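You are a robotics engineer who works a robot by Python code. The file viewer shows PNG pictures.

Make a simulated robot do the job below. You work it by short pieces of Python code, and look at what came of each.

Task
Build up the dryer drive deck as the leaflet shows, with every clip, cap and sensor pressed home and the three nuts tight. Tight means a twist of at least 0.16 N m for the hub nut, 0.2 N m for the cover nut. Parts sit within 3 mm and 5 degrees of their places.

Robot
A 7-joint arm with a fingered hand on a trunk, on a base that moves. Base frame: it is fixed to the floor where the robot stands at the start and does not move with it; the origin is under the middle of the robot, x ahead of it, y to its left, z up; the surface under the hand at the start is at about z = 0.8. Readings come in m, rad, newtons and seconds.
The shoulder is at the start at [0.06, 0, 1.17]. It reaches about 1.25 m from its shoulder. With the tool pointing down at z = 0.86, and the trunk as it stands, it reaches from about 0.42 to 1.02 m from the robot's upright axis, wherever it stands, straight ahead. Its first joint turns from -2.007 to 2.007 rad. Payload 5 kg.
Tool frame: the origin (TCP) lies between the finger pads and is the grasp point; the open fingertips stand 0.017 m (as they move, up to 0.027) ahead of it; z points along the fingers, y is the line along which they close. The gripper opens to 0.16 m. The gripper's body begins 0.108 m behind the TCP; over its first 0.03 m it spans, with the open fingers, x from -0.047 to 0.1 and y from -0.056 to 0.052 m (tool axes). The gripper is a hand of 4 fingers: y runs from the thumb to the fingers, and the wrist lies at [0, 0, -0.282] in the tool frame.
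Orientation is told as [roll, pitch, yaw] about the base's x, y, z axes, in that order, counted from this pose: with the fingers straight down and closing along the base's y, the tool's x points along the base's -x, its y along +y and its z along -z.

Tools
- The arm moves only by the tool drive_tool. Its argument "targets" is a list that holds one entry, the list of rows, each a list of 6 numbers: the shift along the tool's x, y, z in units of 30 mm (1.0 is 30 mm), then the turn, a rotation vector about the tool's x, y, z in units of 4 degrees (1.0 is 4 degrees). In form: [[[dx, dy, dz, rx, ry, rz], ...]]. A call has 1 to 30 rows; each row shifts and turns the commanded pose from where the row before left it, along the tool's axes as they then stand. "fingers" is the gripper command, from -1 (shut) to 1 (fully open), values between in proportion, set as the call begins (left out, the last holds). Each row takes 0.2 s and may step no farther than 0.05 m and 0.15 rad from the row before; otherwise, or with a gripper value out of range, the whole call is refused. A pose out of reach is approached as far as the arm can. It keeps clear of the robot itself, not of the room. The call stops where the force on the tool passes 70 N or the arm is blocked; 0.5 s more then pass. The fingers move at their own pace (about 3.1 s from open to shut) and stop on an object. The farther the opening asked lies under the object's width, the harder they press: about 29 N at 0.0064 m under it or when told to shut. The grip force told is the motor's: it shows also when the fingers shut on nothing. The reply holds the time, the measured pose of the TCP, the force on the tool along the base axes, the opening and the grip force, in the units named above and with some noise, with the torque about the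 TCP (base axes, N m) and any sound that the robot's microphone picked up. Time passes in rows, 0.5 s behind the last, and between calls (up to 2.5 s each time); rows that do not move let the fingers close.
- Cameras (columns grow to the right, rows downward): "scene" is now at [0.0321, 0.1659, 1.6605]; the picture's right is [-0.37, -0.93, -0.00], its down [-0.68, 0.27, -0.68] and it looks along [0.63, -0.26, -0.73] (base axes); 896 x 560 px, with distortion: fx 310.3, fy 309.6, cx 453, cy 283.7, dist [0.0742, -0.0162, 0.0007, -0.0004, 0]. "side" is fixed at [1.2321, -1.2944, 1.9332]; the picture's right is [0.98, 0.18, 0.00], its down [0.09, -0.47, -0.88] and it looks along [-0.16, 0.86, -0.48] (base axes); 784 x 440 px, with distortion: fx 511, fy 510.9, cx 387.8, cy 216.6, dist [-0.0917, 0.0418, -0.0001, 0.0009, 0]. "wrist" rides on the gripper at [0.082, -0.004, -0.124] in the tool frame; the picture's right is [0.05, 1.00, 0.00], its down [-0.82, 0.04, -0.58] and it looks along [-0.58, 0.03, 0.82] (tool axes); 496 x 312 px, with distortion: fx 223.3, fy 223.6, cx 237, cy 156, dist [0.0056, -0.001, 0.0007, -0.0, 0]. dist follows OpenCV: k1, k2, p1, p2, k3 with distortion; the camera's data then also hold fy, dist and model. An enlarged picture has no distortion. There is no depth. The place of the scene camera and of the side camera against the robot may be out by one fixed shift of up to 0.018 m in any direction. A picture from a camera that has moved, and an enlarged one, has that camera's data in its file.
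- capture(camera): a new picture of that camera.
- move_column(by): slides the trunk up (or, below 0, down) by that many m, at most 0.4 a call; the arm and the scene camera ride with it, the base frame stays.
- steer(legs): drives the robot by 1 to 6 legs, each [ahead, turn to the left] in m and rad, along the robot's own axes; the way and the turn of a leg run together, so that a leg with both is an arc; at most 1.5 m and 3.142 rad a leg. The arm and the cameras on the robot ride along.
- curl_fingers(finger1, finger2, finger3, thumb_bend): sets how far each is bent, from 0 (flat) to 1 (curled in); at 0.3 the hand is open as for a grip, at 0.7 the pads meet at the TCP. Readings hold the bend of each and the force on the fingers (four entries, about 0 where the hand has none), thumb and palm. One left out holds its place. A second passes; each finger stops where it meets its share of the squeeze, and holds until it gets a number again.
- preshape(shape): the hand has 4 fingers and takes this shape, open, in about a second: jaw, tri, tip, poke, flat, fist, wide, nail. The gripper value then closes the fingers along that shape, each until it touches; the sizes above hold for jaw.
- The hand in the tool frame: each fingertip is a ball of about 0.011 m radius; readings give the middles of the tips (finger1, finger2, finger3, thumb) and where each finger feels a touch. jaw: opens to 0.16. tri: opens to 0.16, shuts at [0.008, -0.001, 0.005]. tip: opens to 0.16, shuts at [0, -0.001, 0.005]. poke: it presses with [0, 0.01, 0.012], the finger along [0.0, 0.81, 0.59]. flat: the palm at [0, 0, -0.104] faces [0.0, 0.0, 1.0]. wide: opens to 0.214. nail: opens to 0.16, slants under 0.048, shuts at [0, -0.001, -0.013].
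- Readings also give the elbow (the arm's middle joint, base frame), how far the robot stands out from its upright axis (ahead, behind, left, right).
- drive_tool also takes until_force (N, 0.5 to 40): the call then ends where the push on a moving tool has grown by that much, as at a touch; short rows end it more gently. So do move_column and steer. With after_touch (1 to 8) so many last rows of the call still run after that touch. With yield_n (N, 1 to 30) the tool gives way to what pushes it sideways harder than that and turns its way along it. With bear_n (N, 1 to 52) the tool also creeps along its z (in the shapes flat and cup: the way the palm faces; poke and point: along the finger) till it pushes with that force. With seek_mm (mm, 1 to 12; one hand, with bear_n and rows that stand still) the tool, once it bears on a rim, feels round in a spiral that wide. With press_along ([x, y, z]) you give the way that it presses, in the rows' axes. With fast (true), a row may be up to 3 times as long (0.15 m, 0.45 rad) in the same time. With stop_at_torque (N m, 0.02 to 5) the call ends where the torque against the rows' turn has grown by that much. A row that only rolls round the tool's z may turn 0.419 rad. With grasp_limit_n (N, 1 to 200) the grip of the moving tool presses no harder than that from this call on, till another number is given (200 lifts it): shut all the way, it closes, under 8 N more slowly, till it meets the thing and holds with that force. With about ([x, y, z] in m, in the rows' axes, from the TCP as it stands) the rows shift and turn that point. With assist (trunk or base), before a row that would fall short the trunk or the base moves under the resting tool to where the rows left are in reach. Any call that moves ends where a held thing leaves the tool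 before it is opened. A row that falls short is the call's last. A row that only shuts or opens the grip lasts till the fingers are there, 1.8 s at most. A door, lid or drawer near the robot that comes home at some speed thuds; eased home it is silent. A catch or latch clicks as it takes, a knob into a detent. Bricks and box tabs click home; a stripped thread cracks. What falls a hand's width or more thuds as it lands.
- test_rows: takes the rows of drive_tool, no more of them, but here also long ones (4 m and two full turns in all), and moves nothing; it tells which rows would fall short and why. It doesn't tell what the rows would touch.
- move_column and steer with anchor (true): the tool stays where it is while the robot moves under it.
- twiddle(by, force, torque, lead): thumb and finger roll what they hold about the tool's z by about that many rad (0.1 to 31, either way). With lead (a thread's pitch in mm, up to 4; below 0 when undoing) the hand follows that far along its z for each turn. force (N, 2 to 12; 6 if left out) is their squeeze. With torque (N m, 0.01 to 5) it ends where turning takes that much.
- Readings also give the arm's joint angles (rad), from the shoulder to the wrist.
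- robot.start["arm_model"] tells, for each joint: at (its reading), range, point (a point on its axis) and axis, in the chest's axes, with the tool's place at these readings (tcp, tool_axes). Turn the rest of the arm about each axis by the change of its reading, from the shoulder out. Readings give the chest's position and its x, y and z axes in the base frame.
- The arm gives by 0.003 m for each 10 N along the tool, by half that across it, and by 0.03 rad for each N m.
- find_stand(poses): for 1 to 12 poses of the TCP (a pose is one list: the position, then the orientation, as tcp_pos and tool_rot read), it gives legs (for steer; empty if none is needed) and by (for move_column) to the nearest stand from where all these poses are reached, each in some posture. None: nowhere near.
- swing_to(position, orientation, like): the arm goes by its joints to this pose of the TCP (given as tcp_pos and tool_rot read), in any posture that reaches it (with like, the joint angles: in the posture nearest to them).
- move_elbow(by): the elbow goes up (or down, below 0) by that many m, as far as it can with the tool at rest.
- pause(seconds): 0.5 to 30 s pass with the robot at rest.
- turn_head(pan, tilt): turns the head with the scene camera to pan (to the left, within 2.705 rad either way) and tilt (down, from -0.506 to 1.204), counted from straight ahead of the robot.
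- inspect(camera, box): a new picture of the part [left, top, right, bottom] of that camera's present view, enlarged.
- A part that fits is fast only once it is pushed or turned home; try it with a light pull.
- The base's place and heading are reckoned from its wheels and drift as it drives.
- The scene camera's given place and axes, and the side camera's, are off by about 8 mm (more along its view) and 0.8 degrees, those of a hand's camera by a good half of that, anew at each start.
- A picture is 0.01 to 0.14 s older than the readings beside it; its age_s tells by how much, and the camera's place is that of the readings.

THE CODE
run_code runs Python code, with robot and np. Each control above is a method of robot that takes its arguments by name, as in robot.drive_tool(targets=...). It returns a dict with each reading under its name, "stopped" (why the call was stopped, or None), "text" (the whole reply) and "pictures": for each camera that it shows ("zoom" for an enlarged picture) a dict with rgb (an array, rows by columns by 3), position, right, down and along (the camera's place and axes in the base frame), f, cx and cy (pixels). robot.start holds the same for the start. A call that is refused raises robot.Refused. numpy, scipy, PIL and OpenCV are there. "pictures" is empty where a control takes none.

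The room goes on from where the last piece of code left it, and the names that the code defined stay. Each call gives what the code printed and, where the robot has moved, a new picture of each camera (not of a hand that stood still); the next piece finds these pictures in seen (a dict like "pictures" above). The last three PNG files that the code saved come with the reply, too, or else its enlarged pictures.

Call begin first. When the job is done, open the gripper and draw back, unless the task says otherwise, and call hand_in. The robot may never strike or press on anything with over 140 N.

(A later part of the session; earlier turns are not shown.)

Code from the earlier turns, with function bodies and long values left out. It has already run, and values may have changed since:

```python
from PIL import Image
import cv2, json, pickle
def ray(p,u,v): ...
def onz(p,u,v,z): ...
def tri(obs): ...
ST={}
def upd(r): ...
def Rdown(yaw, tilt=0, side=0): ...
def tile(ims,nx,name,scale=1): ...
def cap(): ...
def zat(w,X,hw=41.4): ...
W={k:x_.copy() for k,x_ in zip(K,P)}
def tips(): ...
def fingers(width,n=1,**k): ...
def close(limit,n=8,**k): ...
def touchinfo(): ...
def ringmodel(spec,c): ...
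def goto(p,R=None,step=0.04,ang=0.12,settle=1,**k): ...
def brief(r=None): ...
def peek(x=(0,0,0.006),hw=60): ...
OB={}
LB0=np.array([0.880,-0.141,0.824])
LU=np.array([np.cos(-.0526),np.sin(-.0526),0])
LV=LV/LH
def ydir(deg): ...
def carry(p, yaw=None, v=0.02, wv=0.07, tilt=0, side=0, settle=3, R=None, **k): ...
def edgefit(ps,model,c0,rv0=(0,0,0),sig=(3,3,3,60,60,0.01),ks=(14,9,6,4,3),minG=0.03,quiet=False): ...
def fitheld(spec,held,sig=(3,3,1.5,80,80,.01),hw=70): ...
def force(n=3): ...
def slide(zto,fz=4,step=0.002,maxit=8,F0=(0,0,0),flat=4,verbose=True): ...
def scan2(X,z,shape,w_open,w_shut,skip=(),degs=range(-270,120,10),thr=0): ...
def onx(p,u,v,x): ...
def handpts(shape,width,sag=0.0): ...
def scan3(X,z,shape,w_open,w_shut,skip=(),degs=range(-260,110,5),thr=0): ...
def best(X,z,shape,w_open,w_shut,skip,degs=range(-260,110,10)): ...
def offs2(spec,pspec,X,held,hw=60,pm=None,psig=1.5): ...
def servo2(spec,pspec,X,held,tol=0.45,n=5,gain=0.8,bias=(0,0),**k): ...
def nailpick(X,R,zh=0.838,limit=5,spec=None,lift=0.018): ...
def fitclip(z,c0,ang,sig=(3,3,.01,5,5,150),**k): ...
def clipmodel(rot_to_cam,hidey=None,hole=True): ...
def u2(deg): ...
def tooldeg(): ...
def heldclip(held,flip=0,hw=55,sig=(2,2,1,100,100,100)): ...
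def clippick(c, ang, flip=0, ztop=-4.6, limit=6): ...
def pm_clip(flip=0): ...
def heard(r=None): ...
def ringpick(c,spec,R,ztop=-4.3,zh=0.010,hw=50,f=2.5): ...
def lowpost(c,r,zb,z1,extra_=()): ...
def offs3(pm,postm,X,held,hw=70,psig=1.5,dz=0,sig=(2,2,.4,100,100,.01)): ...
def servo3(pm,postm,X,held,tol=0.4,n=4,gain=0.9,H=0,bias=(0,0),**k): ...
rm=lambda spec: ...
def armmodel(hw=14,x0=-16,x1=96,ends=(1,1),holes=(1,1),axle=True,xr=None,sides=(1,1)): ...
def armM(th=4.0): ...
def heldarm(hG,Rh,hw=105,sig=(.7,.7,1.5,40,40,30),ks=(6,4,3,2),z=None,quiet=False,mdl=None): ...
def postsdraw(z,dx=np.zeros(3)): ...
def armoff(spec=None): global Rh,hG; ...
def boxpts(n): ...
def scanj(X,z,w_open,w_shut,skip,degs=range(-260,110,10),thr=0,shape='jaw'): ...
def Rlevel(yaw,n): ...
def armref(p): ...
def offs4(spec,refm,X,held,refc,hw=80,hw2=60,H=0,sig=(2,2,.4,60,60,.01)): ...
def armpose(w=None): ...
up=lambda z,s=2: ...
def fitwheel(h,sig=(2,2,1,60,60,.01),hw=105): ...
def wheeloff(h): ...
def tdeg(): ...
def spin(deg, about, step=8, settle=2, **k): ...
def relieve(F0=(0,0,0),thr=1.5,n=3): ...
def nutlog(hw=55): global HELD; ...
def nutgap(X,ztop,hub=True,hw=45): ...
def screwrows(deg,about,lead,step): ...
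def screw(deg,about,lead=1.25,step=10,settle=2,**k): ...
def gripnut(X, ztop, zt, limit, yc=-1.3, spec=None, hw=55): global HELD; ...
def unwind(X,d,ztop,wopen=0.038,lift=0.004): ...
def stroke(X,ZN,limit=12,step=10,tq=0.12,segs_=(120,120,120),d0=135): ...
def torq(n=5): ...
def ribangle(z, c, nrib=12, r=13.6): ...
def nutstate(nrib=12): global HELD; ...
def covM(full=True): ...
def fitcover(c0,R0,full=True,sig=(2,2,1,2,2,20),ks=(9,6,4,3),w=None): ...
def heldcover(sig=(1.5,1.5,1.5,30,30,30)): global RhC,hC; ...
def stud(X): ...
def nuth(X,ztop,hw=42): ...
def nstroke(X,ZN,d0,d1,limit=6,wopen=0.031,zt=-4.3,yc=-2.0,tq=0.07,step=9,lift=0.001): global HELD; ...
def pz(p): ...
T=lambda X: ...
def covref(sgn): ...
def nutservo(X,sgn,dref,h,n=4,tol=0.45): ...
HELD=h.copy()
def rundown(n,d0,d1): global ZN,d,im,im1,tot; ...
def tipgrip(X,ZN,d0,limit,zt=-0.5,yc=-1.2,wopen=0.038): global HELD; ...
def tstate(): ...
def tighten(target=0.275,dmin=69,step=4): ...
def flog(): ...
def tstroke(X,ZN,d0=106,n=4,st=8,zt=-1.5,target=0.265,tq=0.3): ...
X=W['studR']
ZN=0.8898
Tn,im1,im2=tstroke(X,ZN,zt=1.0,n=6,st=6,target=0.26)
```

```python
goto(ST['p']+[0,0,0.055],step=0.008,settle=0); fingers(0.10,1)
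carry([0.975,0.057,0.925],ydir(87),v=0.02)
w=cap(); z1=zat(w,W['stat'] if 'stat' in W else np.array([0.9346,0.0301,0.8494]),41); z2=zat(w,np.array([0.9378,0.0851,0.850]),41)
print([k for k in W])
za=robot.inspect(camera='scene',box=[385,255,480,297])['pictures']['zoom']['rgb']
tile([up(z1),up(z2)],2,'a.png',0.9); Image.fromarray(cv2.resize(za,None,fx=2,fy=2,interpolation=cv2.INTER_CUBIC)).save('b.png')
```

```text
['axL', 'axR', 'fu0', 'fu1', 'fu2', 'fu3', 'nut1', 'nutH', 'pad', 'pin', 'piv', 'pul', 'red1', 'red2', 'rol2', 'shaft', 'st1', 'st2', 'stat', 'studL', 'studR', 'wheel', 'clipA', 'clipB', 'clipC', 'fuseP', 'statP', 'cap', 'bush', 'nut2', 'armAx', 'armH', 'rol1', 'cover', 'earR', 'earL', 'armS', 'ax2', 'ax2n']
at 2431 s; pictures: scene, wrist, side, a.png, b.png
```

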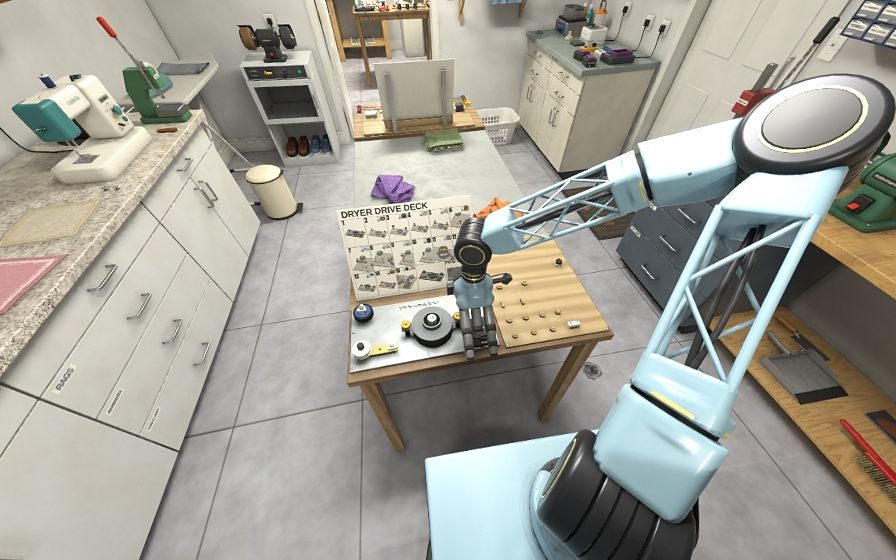

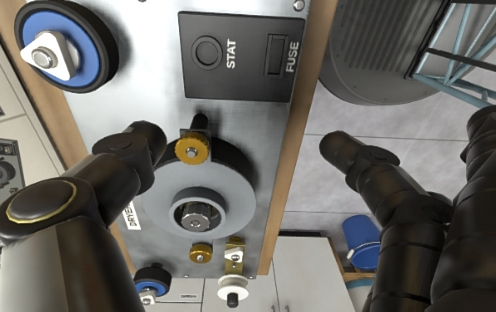

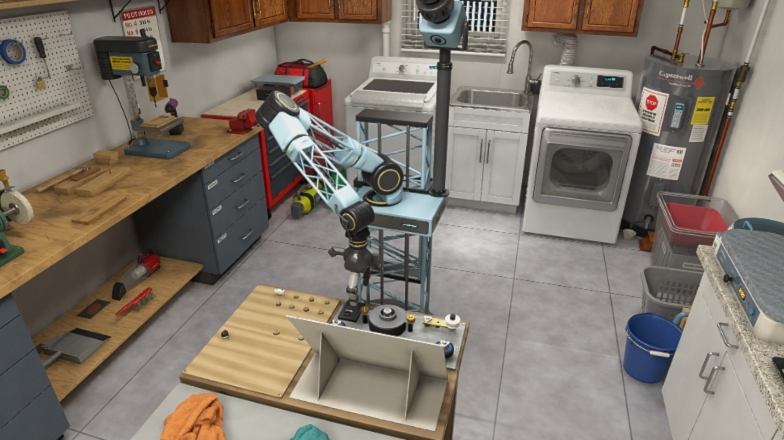

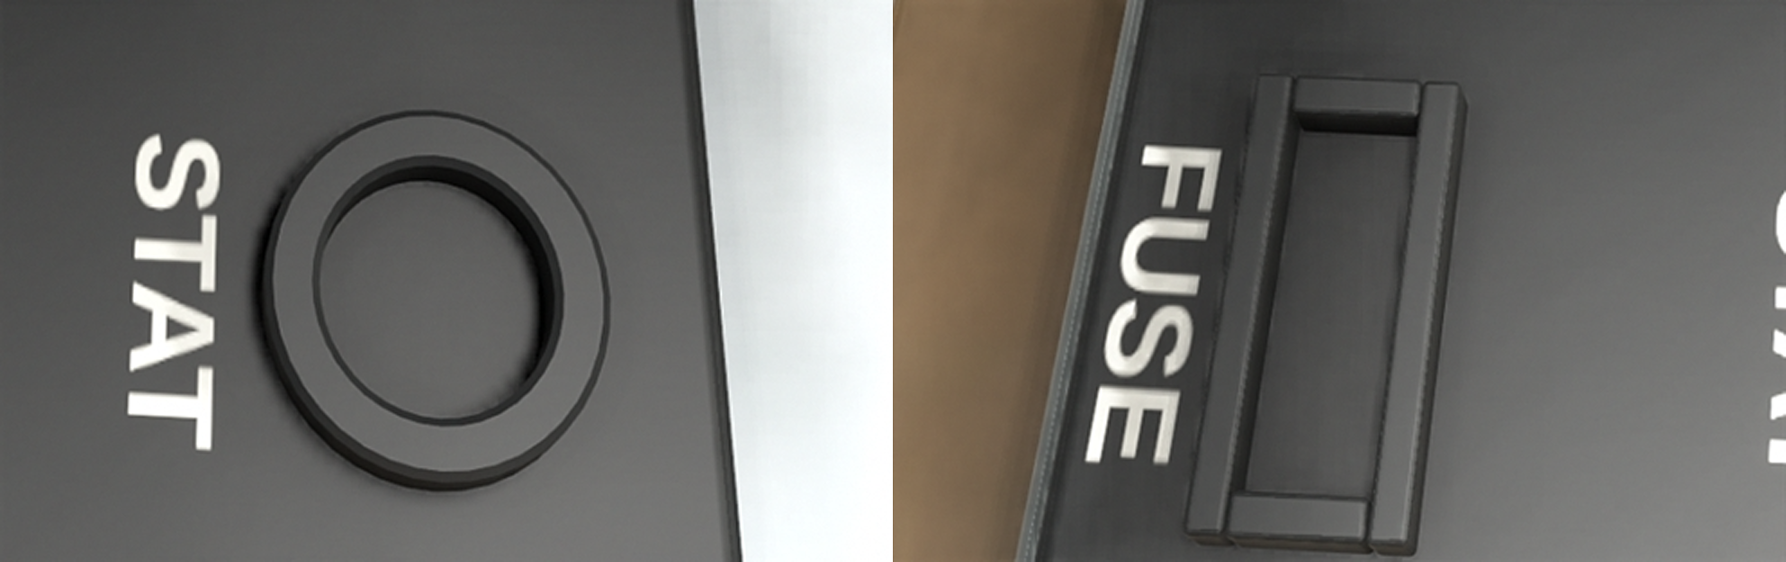

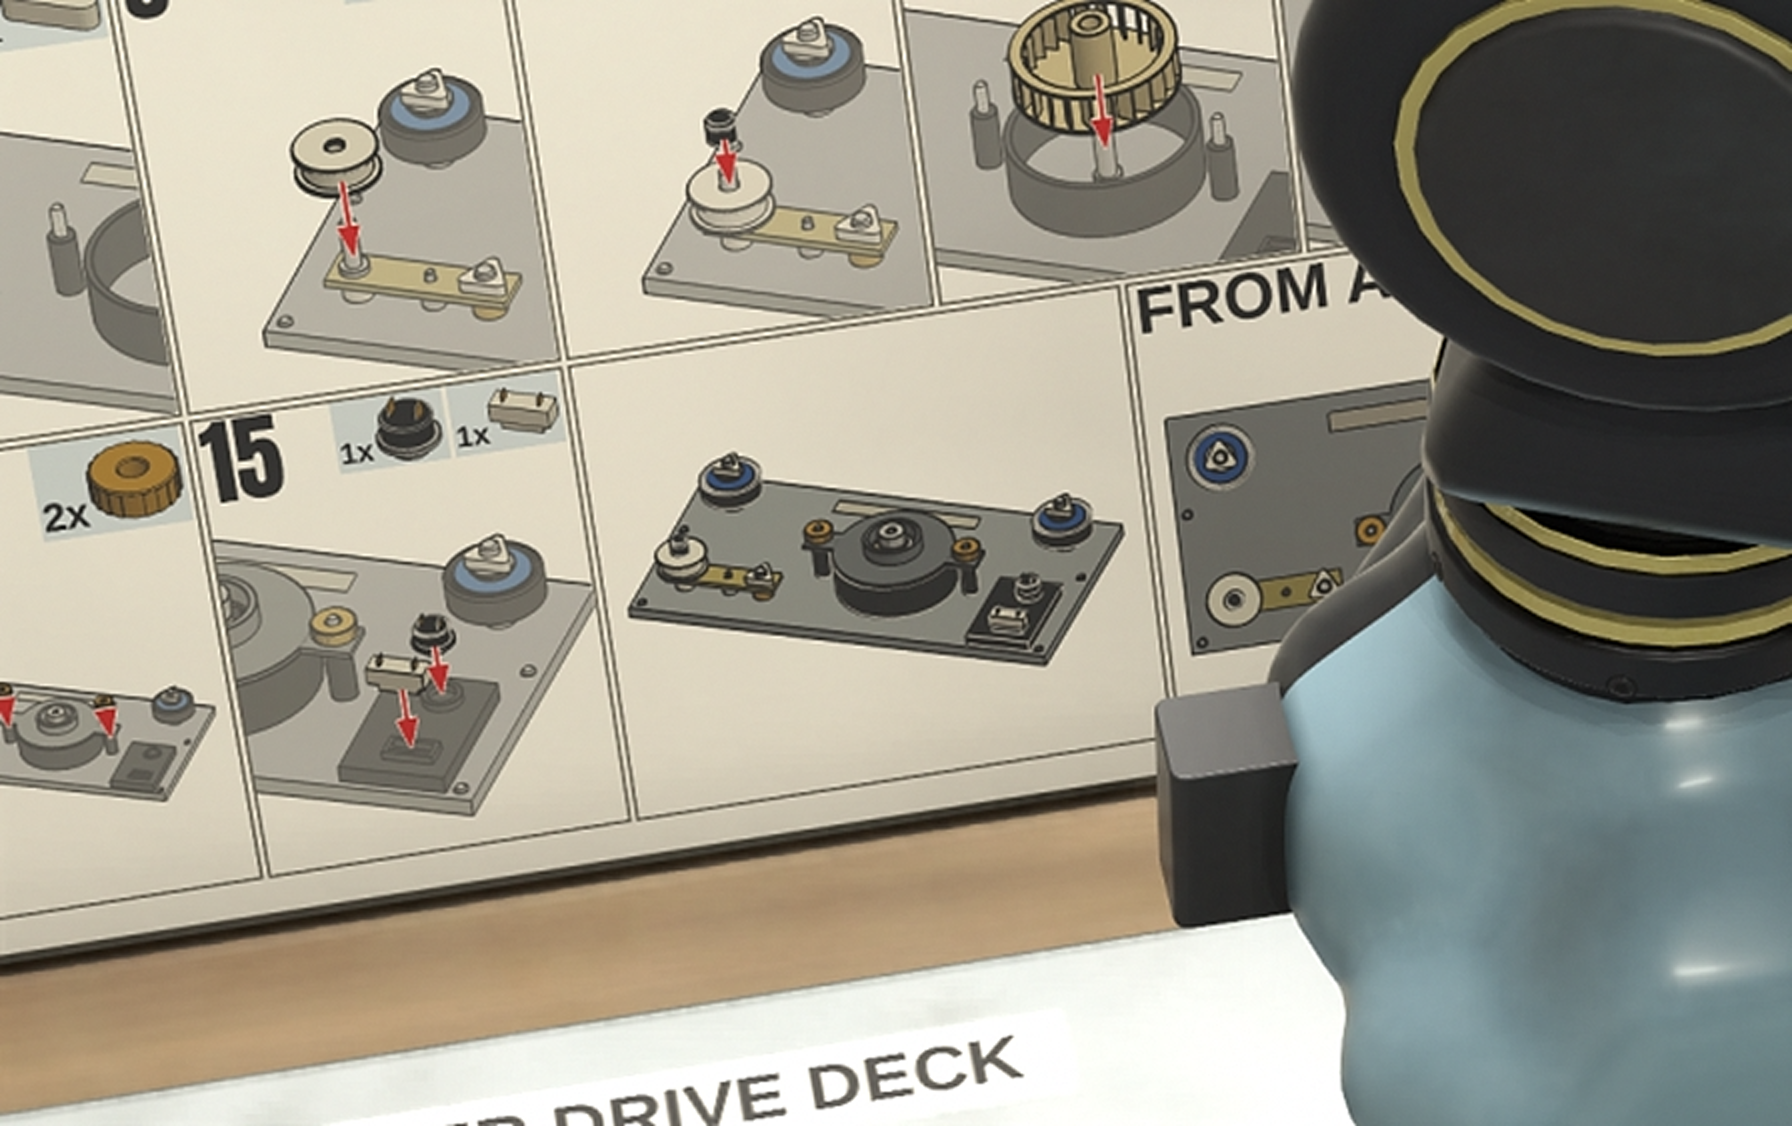

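```python
def U(z,u,v,zz,s=1.8):  # pixel in the shown (turned, scaled) picture -> base
    return onz(z,495-((u+0.5)/s-0.5),311-((v+0.5)/s-0.5),zz)
P=np.array([U(z2,u-893,v,0.8497) for u,v in [(1257,74),(1460,85),(1412,541),(1187,530),(1294,110),(1419,114),(1371,499),(1230,493)]])
print(np.round(P,4)); print('outer',[round(np.linalg.norm(P[i]-P[(i+1)%4])*1e3,1) for i in range(4)],'inner',[round(np.linalg.norm(P[4+i]-P[4+(i+1)%4])*1e3,1) for i in range(4)],P[4:].mean(0))
Q=np.array([U(z1,u,v,0.8497) for u,v in [(425,113),(447,471),(273,275),(604,305),(425,156),(444,426),(313,275),(563,300)]]); print([round(np.linalg.norm(Q[i]-Q[i+1])*1e3,1) for i in (0,2,4,6)],Q.mean(0))
R=Rdown(ydir(87))
carry([0.80,-0.02,0.95],v=0.035,settle=0)
carry([W['statP'][0]-0.01,W['statP'][1],0.875],v=0.035)
w=cap(); zs1=zat(w,W['statP']-[0,0,0.005],41)
za=robot.inspect(camera='scene',box=[443,262,481,286])['pictures']['zoom']['rgb']
zb=robot.inspect(camera='side',box=[205,322,245,345])['pictures']['zoom']['rgb']
tile([up(zs1),za],2,'a.png',1.0); Image.fromarray(zb).save('b.png')
```

```text
[[0.9531 0.0925 0.8497]
 [0.9522 0.0767 0.8497]
 [0.9209 0.078  0.8497]
 [0.9216 0.0938 0.8497]
 [0.9504 0.0894 0.8497]
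 [0.95   0.0797 0.8497]
 [0.9235 0.0811 0.8497]
 [0.924  0.0911 0.8497]]
outer [np.float64(15.9), np.float64(31.3), np.float64(15.9), np.float64(31.5)] inner [np.float64(9.7), np.float64(26.5), np.float64(10.0), np.float64(26.5)] [0.937  0.0853 0.8497]
[np.float64(24.0), np.float64(23.9), np.float64(18.1), np.float64(18.1)] [0.934  0.0306 0.8497]
at 2436 s; pictures: scene, wrist, side, a.png, b.png
```

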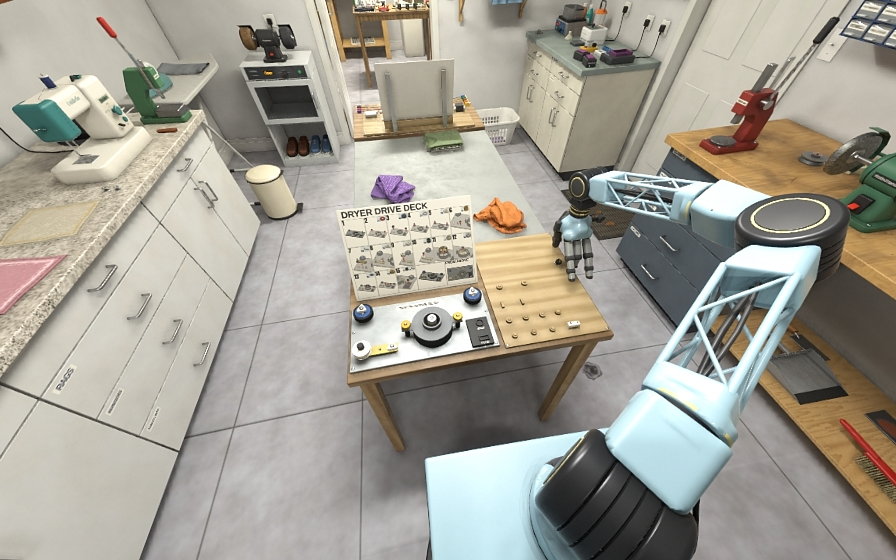

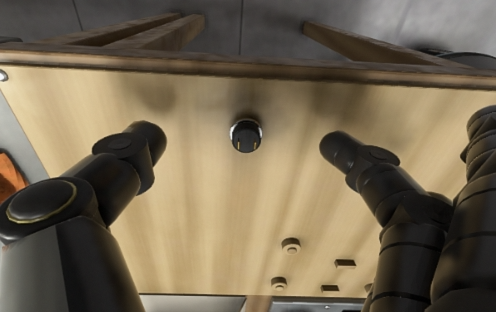

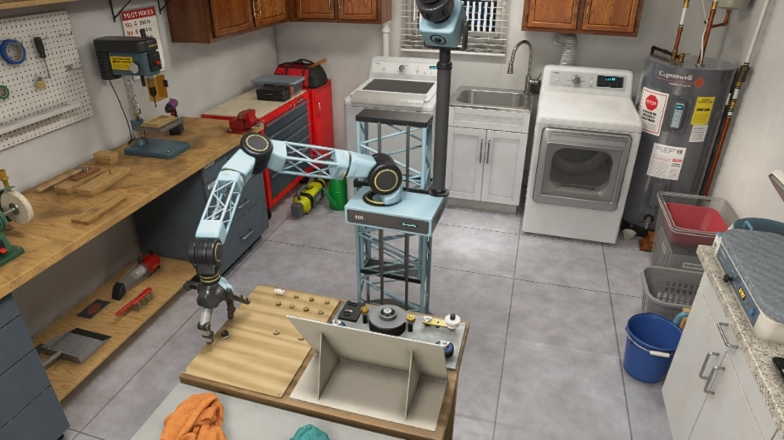

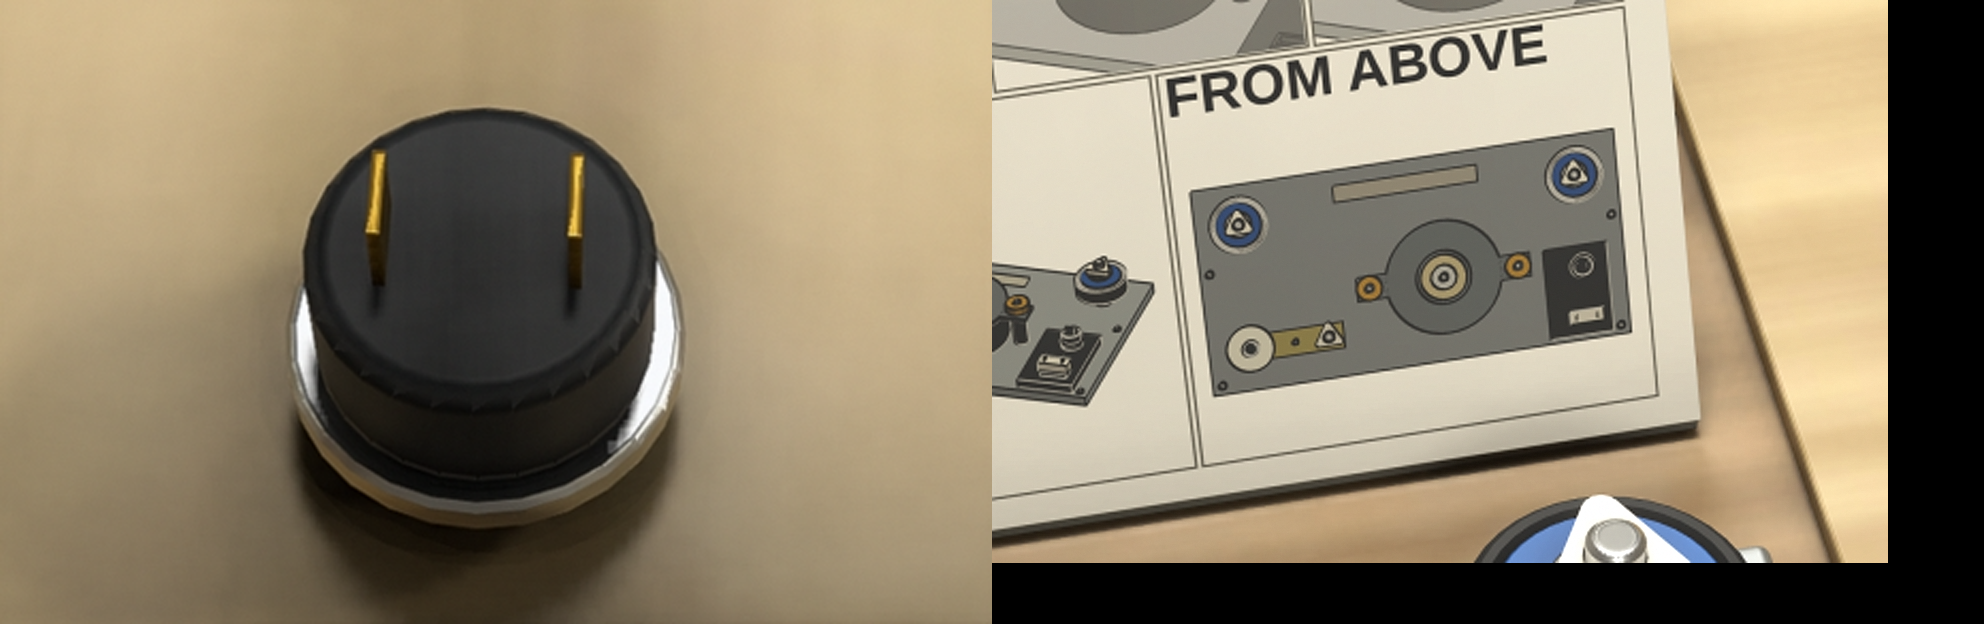

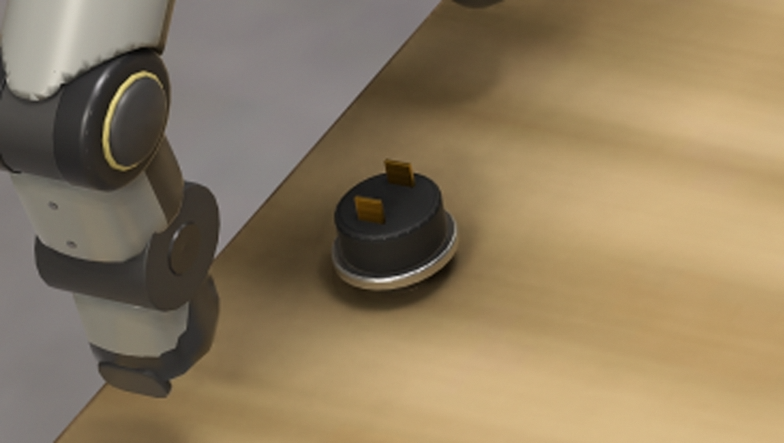

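```python
R=Rdown(ydir(-3))
carry([W['statP'][0],W['statP'][1],0.90],v=0.02,settle=0)
upd(robot.preshape(shape='nail')); fingers(0.04,1,grasp_limit_n=6)
carry([W['statP'][0],W['statP'][1]-0.004,0.875],ydir(-3),v=0.02,wv=0.12); brief()
w=cap(); zs2=zat(w,W['statP']-[0,0,0.005],41)
c0=W['statP']
STAT=[(10.5,-1.0,100,260),(10.5,-10.5,-60,60),(12.4,-13,-65,65)]
c,Rp,ims=edgefit([zs1,zs2],ringmodel(STAT,c0),c0,sig=(2,2,2,1,1,.01))
tile([ims[0][::-1,::-1],ims[1][::-1,::-1]],2,'a.png',1.0); Image.fromarray(up(zs2,3)).save('b.png')
```

```text
t 2446.3 p [ 0.5772 -0.1597  0.8748] rot [ 0.     0.002 -1.622] F [-0.3  0.9 -0.7] T [0.   0.03 0.  ] w 0.04 g 0.1 stop 
fit c [ 0.5758 -0.1555  0.8488] d [0.52 1.17 1.57] rot deg [ 0. -0.  0.] inl 0.55
at 2446 s; pictures: scene, wrist, side, a.png, b.png
```

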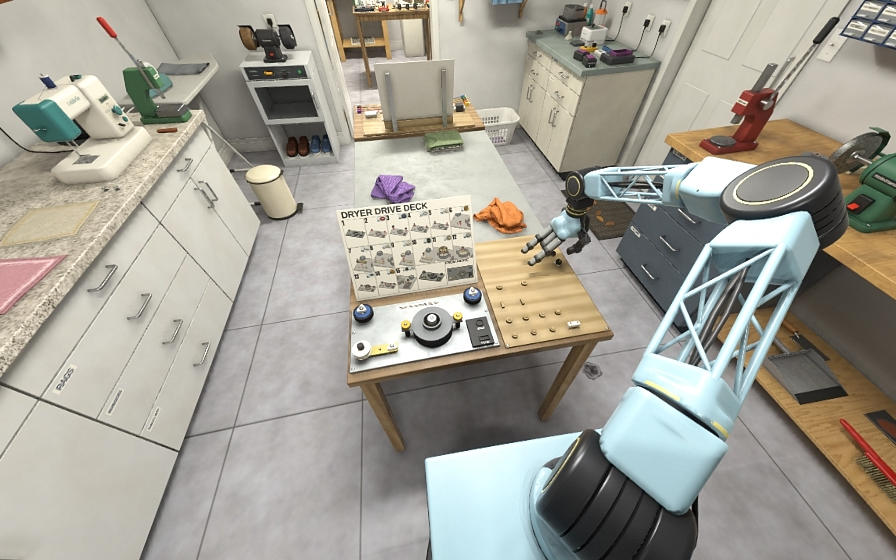

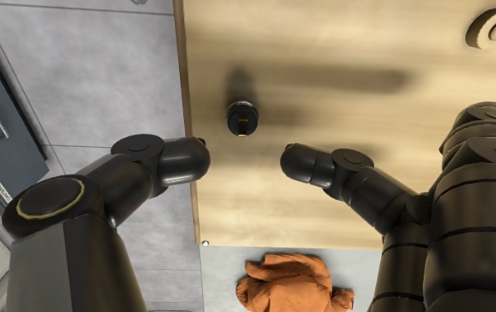

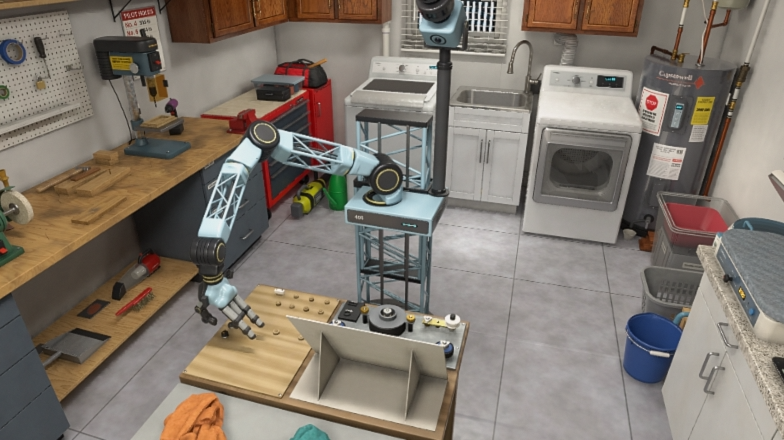

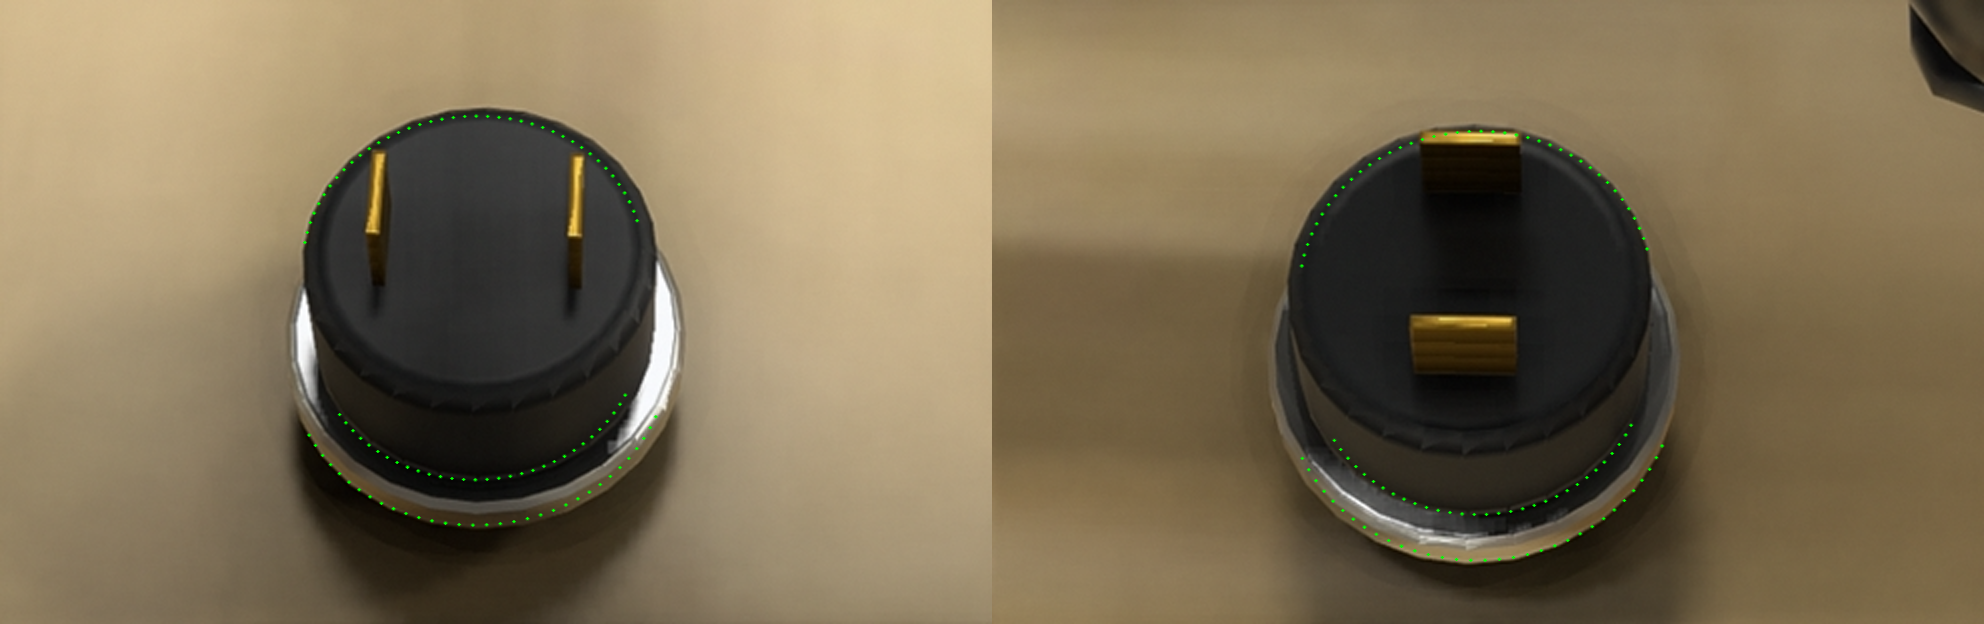

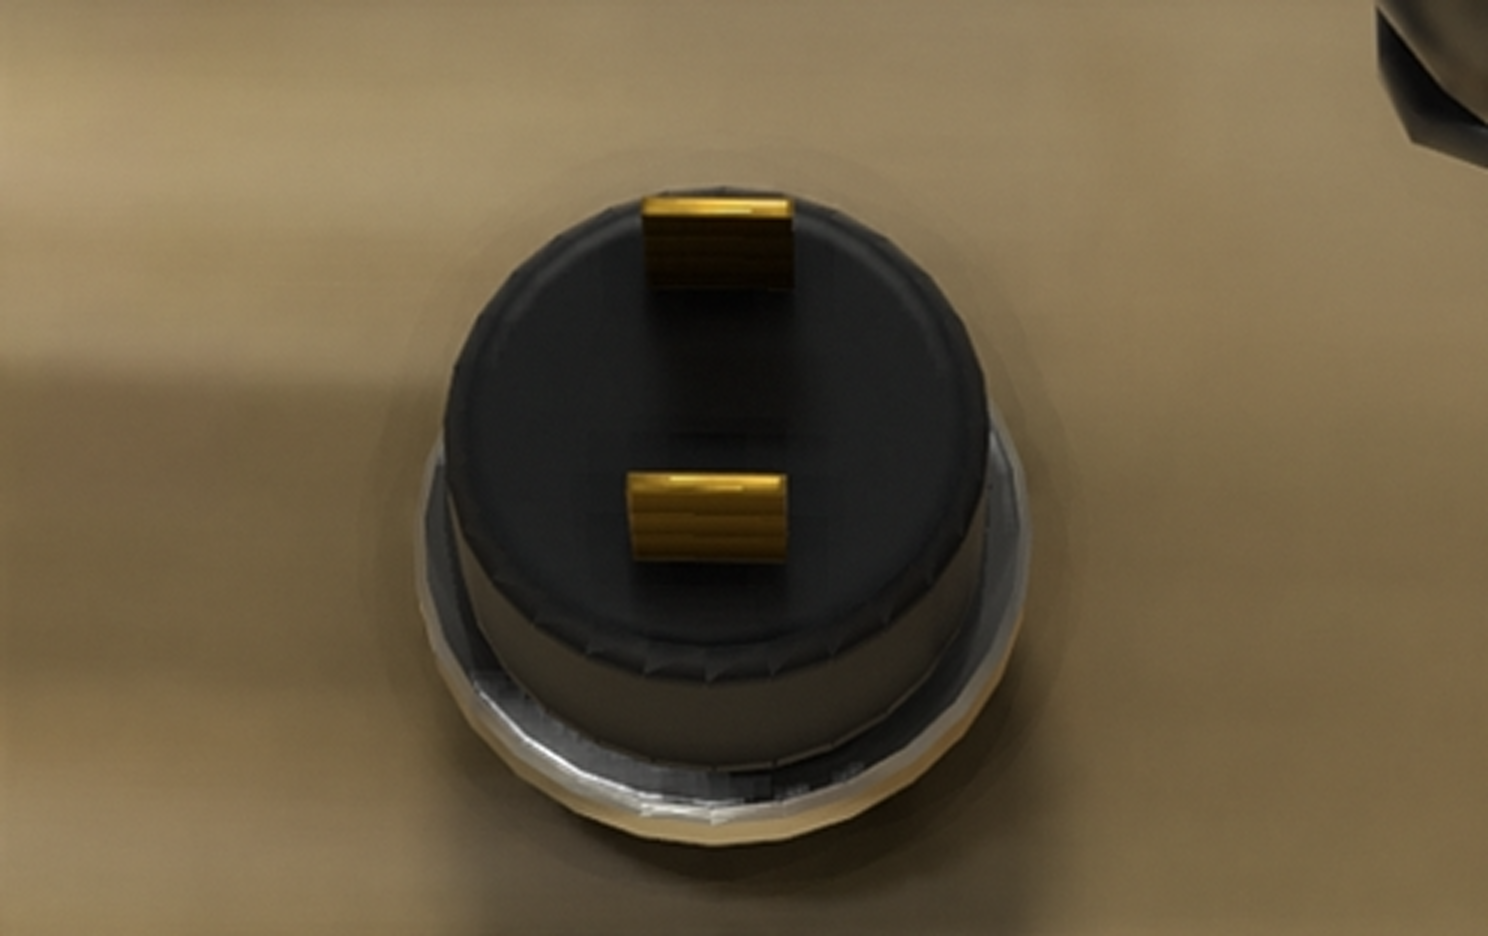

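```python
def uv(u,v,s): return 495-((u+0.5)/s-0.5),311-((v+0.5)/s-0.5)
B=np.array([tri([(zs1,*uv(*a,2)),(zs2,*uv(*b,3))]) for a,b in [((379,153),(629,477)),((372,232),(787,479)),((578,156),(643,200)),((574,236),(793,202))]])
print(np.round(B,4),B.mean(0))
for z_,pts,s in ((zs1,[(379,153),(372,232),(578,156),(574,236)],2),(zs2,[(629,477),(787,479),(643,200),(793,202)],3)):
    Q=np.array([onz(z_,*uv(*p,s),B[:,2].mean()) for p in pts]); sep=Q[:2].mean(0)-Q[2:].mean(0); print('sep',np.round(sep*1e3,2),np.degrees(np.arctan2(sep[1],sep[0])),'width',np.linalg.norm(Q[0]-Q[1])*1e3,Q.mean(0))
# free fit of the sizes
def fitdims(zl,c0,spec,free):
    best=[list(s) for s in spec]
    for it in range(3):
        c,Rp,ims=edgefit(zl,ringmodel([tuple(s) for s in best],c0),c0,sig=(2,2,.5,1,1,.01),quiet=True); c0=c
    return c,ims
for zt in (0.8467,0.8475):
    c0=np.array([*B.mean(0)[:2],zt])
    for nm,pts in (('far top',[(720,186)]),('left/right',[(444,430),(990,430)]),('body base',[(720,768)]),('flange top',[(720,806)]),('flange bottom',[(720,844)]),('flange lr',[(415,545),(1032,545)]),('near chamfer',[(715,682)]),('blade base',[(712,562)])):
        out=[]
        for p in pts:
            o,dd=ray(zs2,*uv(*p,3))
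            if len(pts)==2:
                ts=np.linspace(0.1,0.25,3000); Pp=o+ts[:,None]*dd; rr=np.linalg.norm((Pp-c0)[:,:2],axis=1); out.append((round(rr.min()*1e3,2),round((Pp[rr.argmin(),2]-zt)*1e3,1)))
            else:
                for r_ in (6.4,) if nm=='blade base' else ((11,) if nm in('far top','body base','near chamfer') else (12.5,13)):
                    ts=np.linspace(0.1,0.25,3000); Pp=o+ts[:,None]*dd; rr=np.linalg.norm((Pp-c0)[:,:2],axis=1); i0=rr.argmin(); sl=slice(i0,None) if nm=='far top' else slice(0,i0); k=np.abs(rr[sl]-r_*1e-3).argmin(); out.append((r_,round((Pp[sl][k,2]-zt)*1e3,1)))
        print(zt,nm,out)
    break
```

```text
[[ 0.5792 -0.15    0.8544]
 [ 0.5733 -0.1498  0.8547]
 [ 0.579  -0.162   0.8543]
 [ 0.5731 -0.1618  0.8546]] [ 0.5761 -0.1559  0.8545]
sep [ 0.25 12.    0.  ] 88.82625769397514 width 5.606783691056909 [ 0.5761 -0.1559  0.8545]
sep [ 0.21 11.92  0.  ] 89.00450964690644 width 5.923799841561795 [ 0.5762 -0.1559  0.8545]
0.8467 far top [(11, np.float64(0.3))]
0.8467 left/right [(np.float64(10.72), np.float64(4.4)), (np.float64(10.8), np.float64(1.7))]
0.8467 body base [(11, np.float64(-7.9))]
0.8467 flange top [(12.5, np.float64(-8.2)), (13, np.float64(-6.9))]
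0.8467 flange bottom [(12.5, np.float64(-12.3)), (13, np.float64(-11.0))]
0.8467 flange lr [(np.float64(12.68), np.float64(-4.3)), (np.float64(12.85), np.float64(-7.7))]
0.8467 near chamfer [(11, np.float64(0.6))]
0.8467 blade base [(6.4, np.float64(1.4))]
at 2446 s; pictures: none, as the robot has not moved
```

```python
STAT=[(10.95,-1.1,110,250),(10.95,-9.4,-60,60),(12.9,-11.9,-65,65),(12.9,-9.8,70,100),(12.9,-9.8,260,290)]
c0=np.array([0.5761,-0.1559,0.8483])
c,Rp,ims=edgefit([zs1,zs2],ringmodel(STAT,c0),c0,sig=(1,1,.3,1,1,.01))
STATH=[(10.95,-1.1,130,230),(10.95,-9.4,-55,55),(12.9,-11.9,-65,65)]
R=Rdown(ydir(-1.1)); ST['yaw']=ydir(-1.1); fingers(0.032,2)
h,im=ringpick(c,STATH,R,ztop=-5.0)
tile([ims[1],im],2,'a.png',0.9)
```

```text
fit c [ 0.5762 -0.1557  0.8481] d [ 0.07  0.16 -0.22] rot deg [ 0. -0.  0.] inl 0.58
t 2451.6 p [ 0.5763 -0.1553  0.8413] rot [-0.001  0.001 -1.599] F [0.3 0.  0.6] T [-0.04  0.01 -0.01] w 0.0317 g 0.0 stop 
[]
err [-0.9  0.5]
fit c [ 0.5753 -0.156   0.848 ] d [-0.81 -0.24 -0.19] rot deg [-0.  0. -0.] inl 0.9
held [-0.49 -1.03 -6.39] normal [ 0.0007 -0.0009 -1.    ]
   z by reading -6.6
fit c [ 0.5759 -0.1557  0.849 ] d [-0.82  0.38 -0.36] rot deg [-0.  0.  0.] inl 0.91
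held [-0.14 -1.87 -5.25] normal [ 0.0008 -0.0007 -1.    ]
   z by reading -4.2
at 2453 s; pictures: scene, wrist, side, a.png
```

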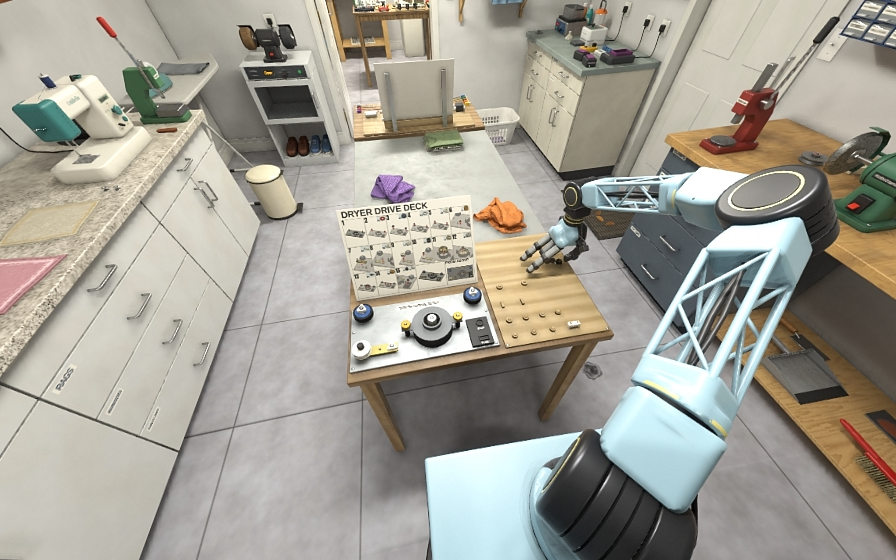

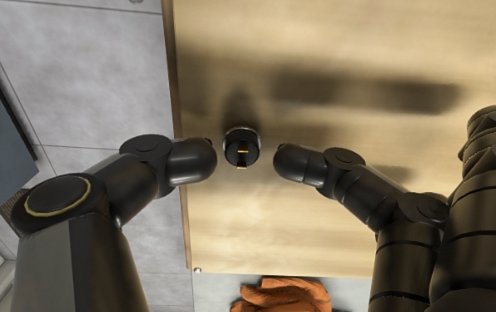

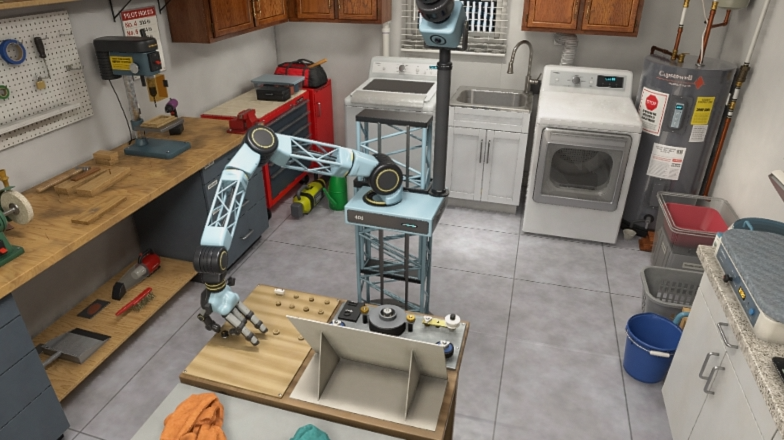

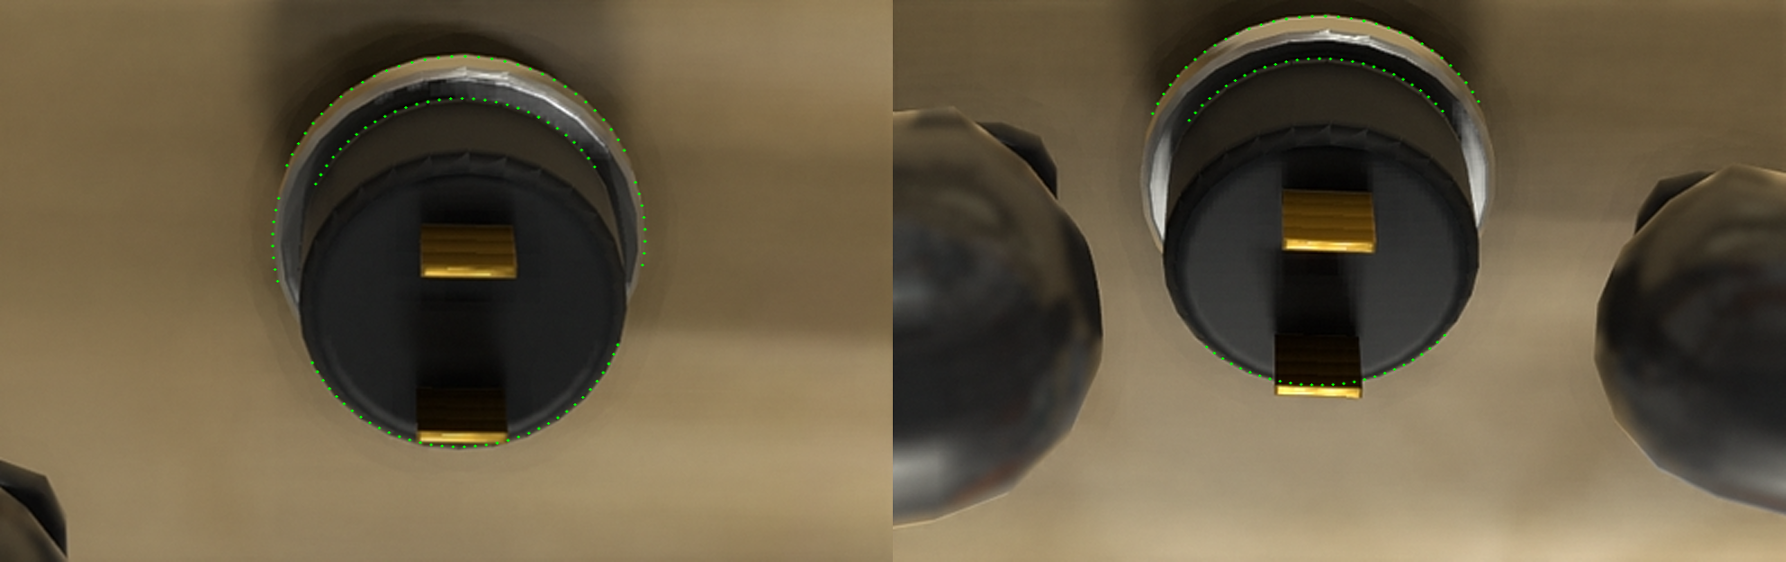

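```python
close(3.5,9); brief(); tips(); touchinfo()
z1=peek(h,45)
goto(ST['p']+[0,0,0.012],step=0.003,settle=1); close(5.5,3); 
h,n,im2=fitheld(STATH,h+[0,-0.0007,0.0007],sig=(2,2,1,60,60,.01),hw=50); brief()
tile([cv2.resize(z1['rgb'],None,fx=2,fy=2),im2],2,'a.png',0.9)
```

```text
t 2456.0 p [ 0.578  -0.1558  0.8438] rot [-0.001  0.001 -1.599] F [-0.1 -1.2 -0.3] T [-0.01  0.01  0.01] w 0.0121 g 3.5 stop 
nail w 0.0121 bend [0.16, 0.72, 0.12, 0.57] tips [[0.0303, 0.1088, -0.0033], [0.0002, 0.0164, -0.011], [-0.0295, 0.1128, -0.0052], [0.0003, -0.0213, -0.0133]] ff [0.0, 3.4, 0.0, 0.0, 3.3, 0.0]
['touch: [-, [-0.0018, 0.0096, -0.0024], -, [-0.002, -0.0135, -0.0009]]']
fit c [ 0.5737 -0.1558  0.8608] d [ 0.3  -0.22  0.45] rot deg [-0.88 -0.45 -0.  ] inl 0.86
held [-0.35 -2.26 -4.99] normal [ 0.0162 -0.009  -0.9998]
t 2458.2 p [ 0.5759 -0.1553  0.856 ] rot [-0.001  0.001 -1.597] F [ 0.9  0.  -0.3] T [-0.02  0.02  0.01] w 0.0113 g 6.1 stop
at 2458 s; pictures: scene, wrist, side, a.png
```

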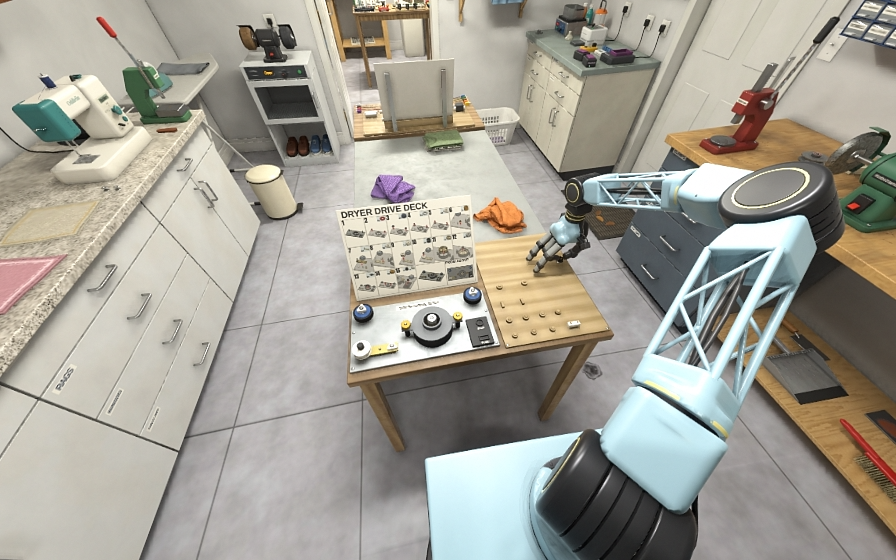

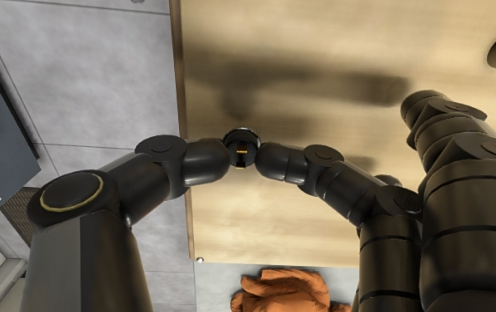

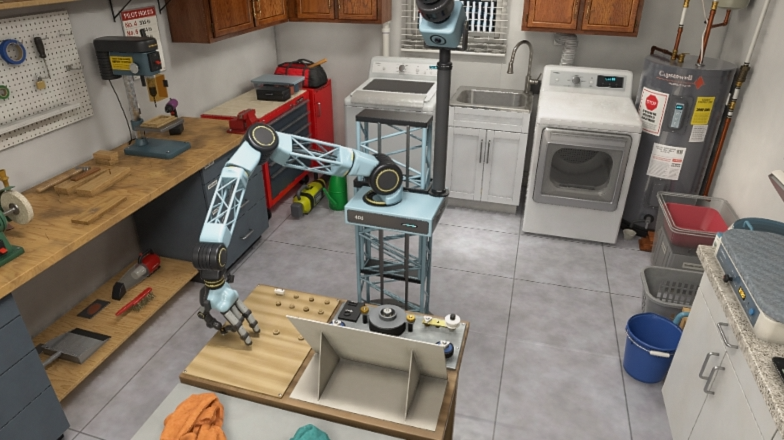

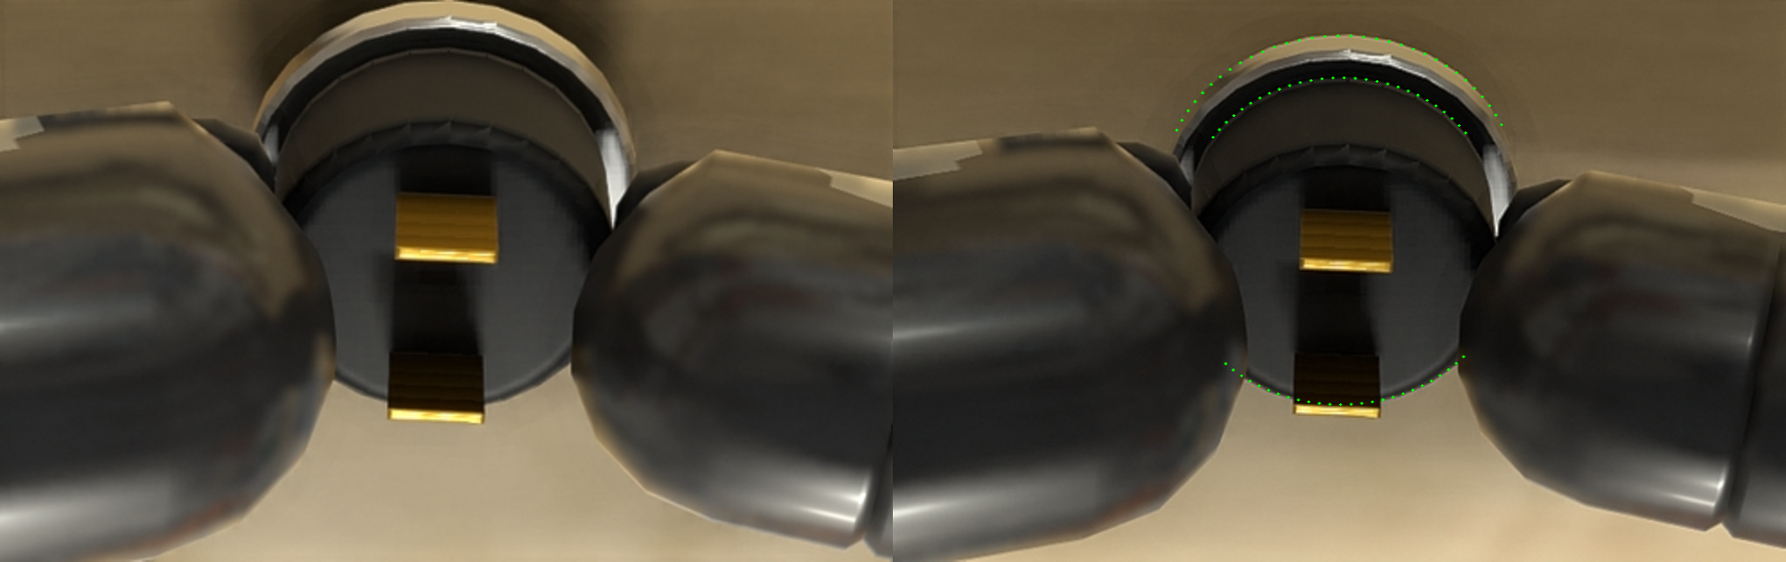

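```python
OB.pop('statP',None)
carry([0.576,-0.155,0.92],v=0.015,settle=0)
carry([0.70,-0.03,0.945],v=0.02,settle=0)
carry([0.905,-0.045,0.94],v=0.02); brief()
w=cap()
Pl=LB0+LU*0.024+LV*0.035
z=zat(w,Pl,41); Image.fromarray(up(z,3)).save('a.png')
```

```text
t 2467.4 p [ 0.9067 -0.0444  0.94  ] rot [-0.001  0.001 -1.599] F [ 0.   0.4 -0.6] T [-0.01  0.02 -0.01] w 0.0114 g 5.8 stop
at 2467 s; pictures: scene, wrist, side, a.png
```

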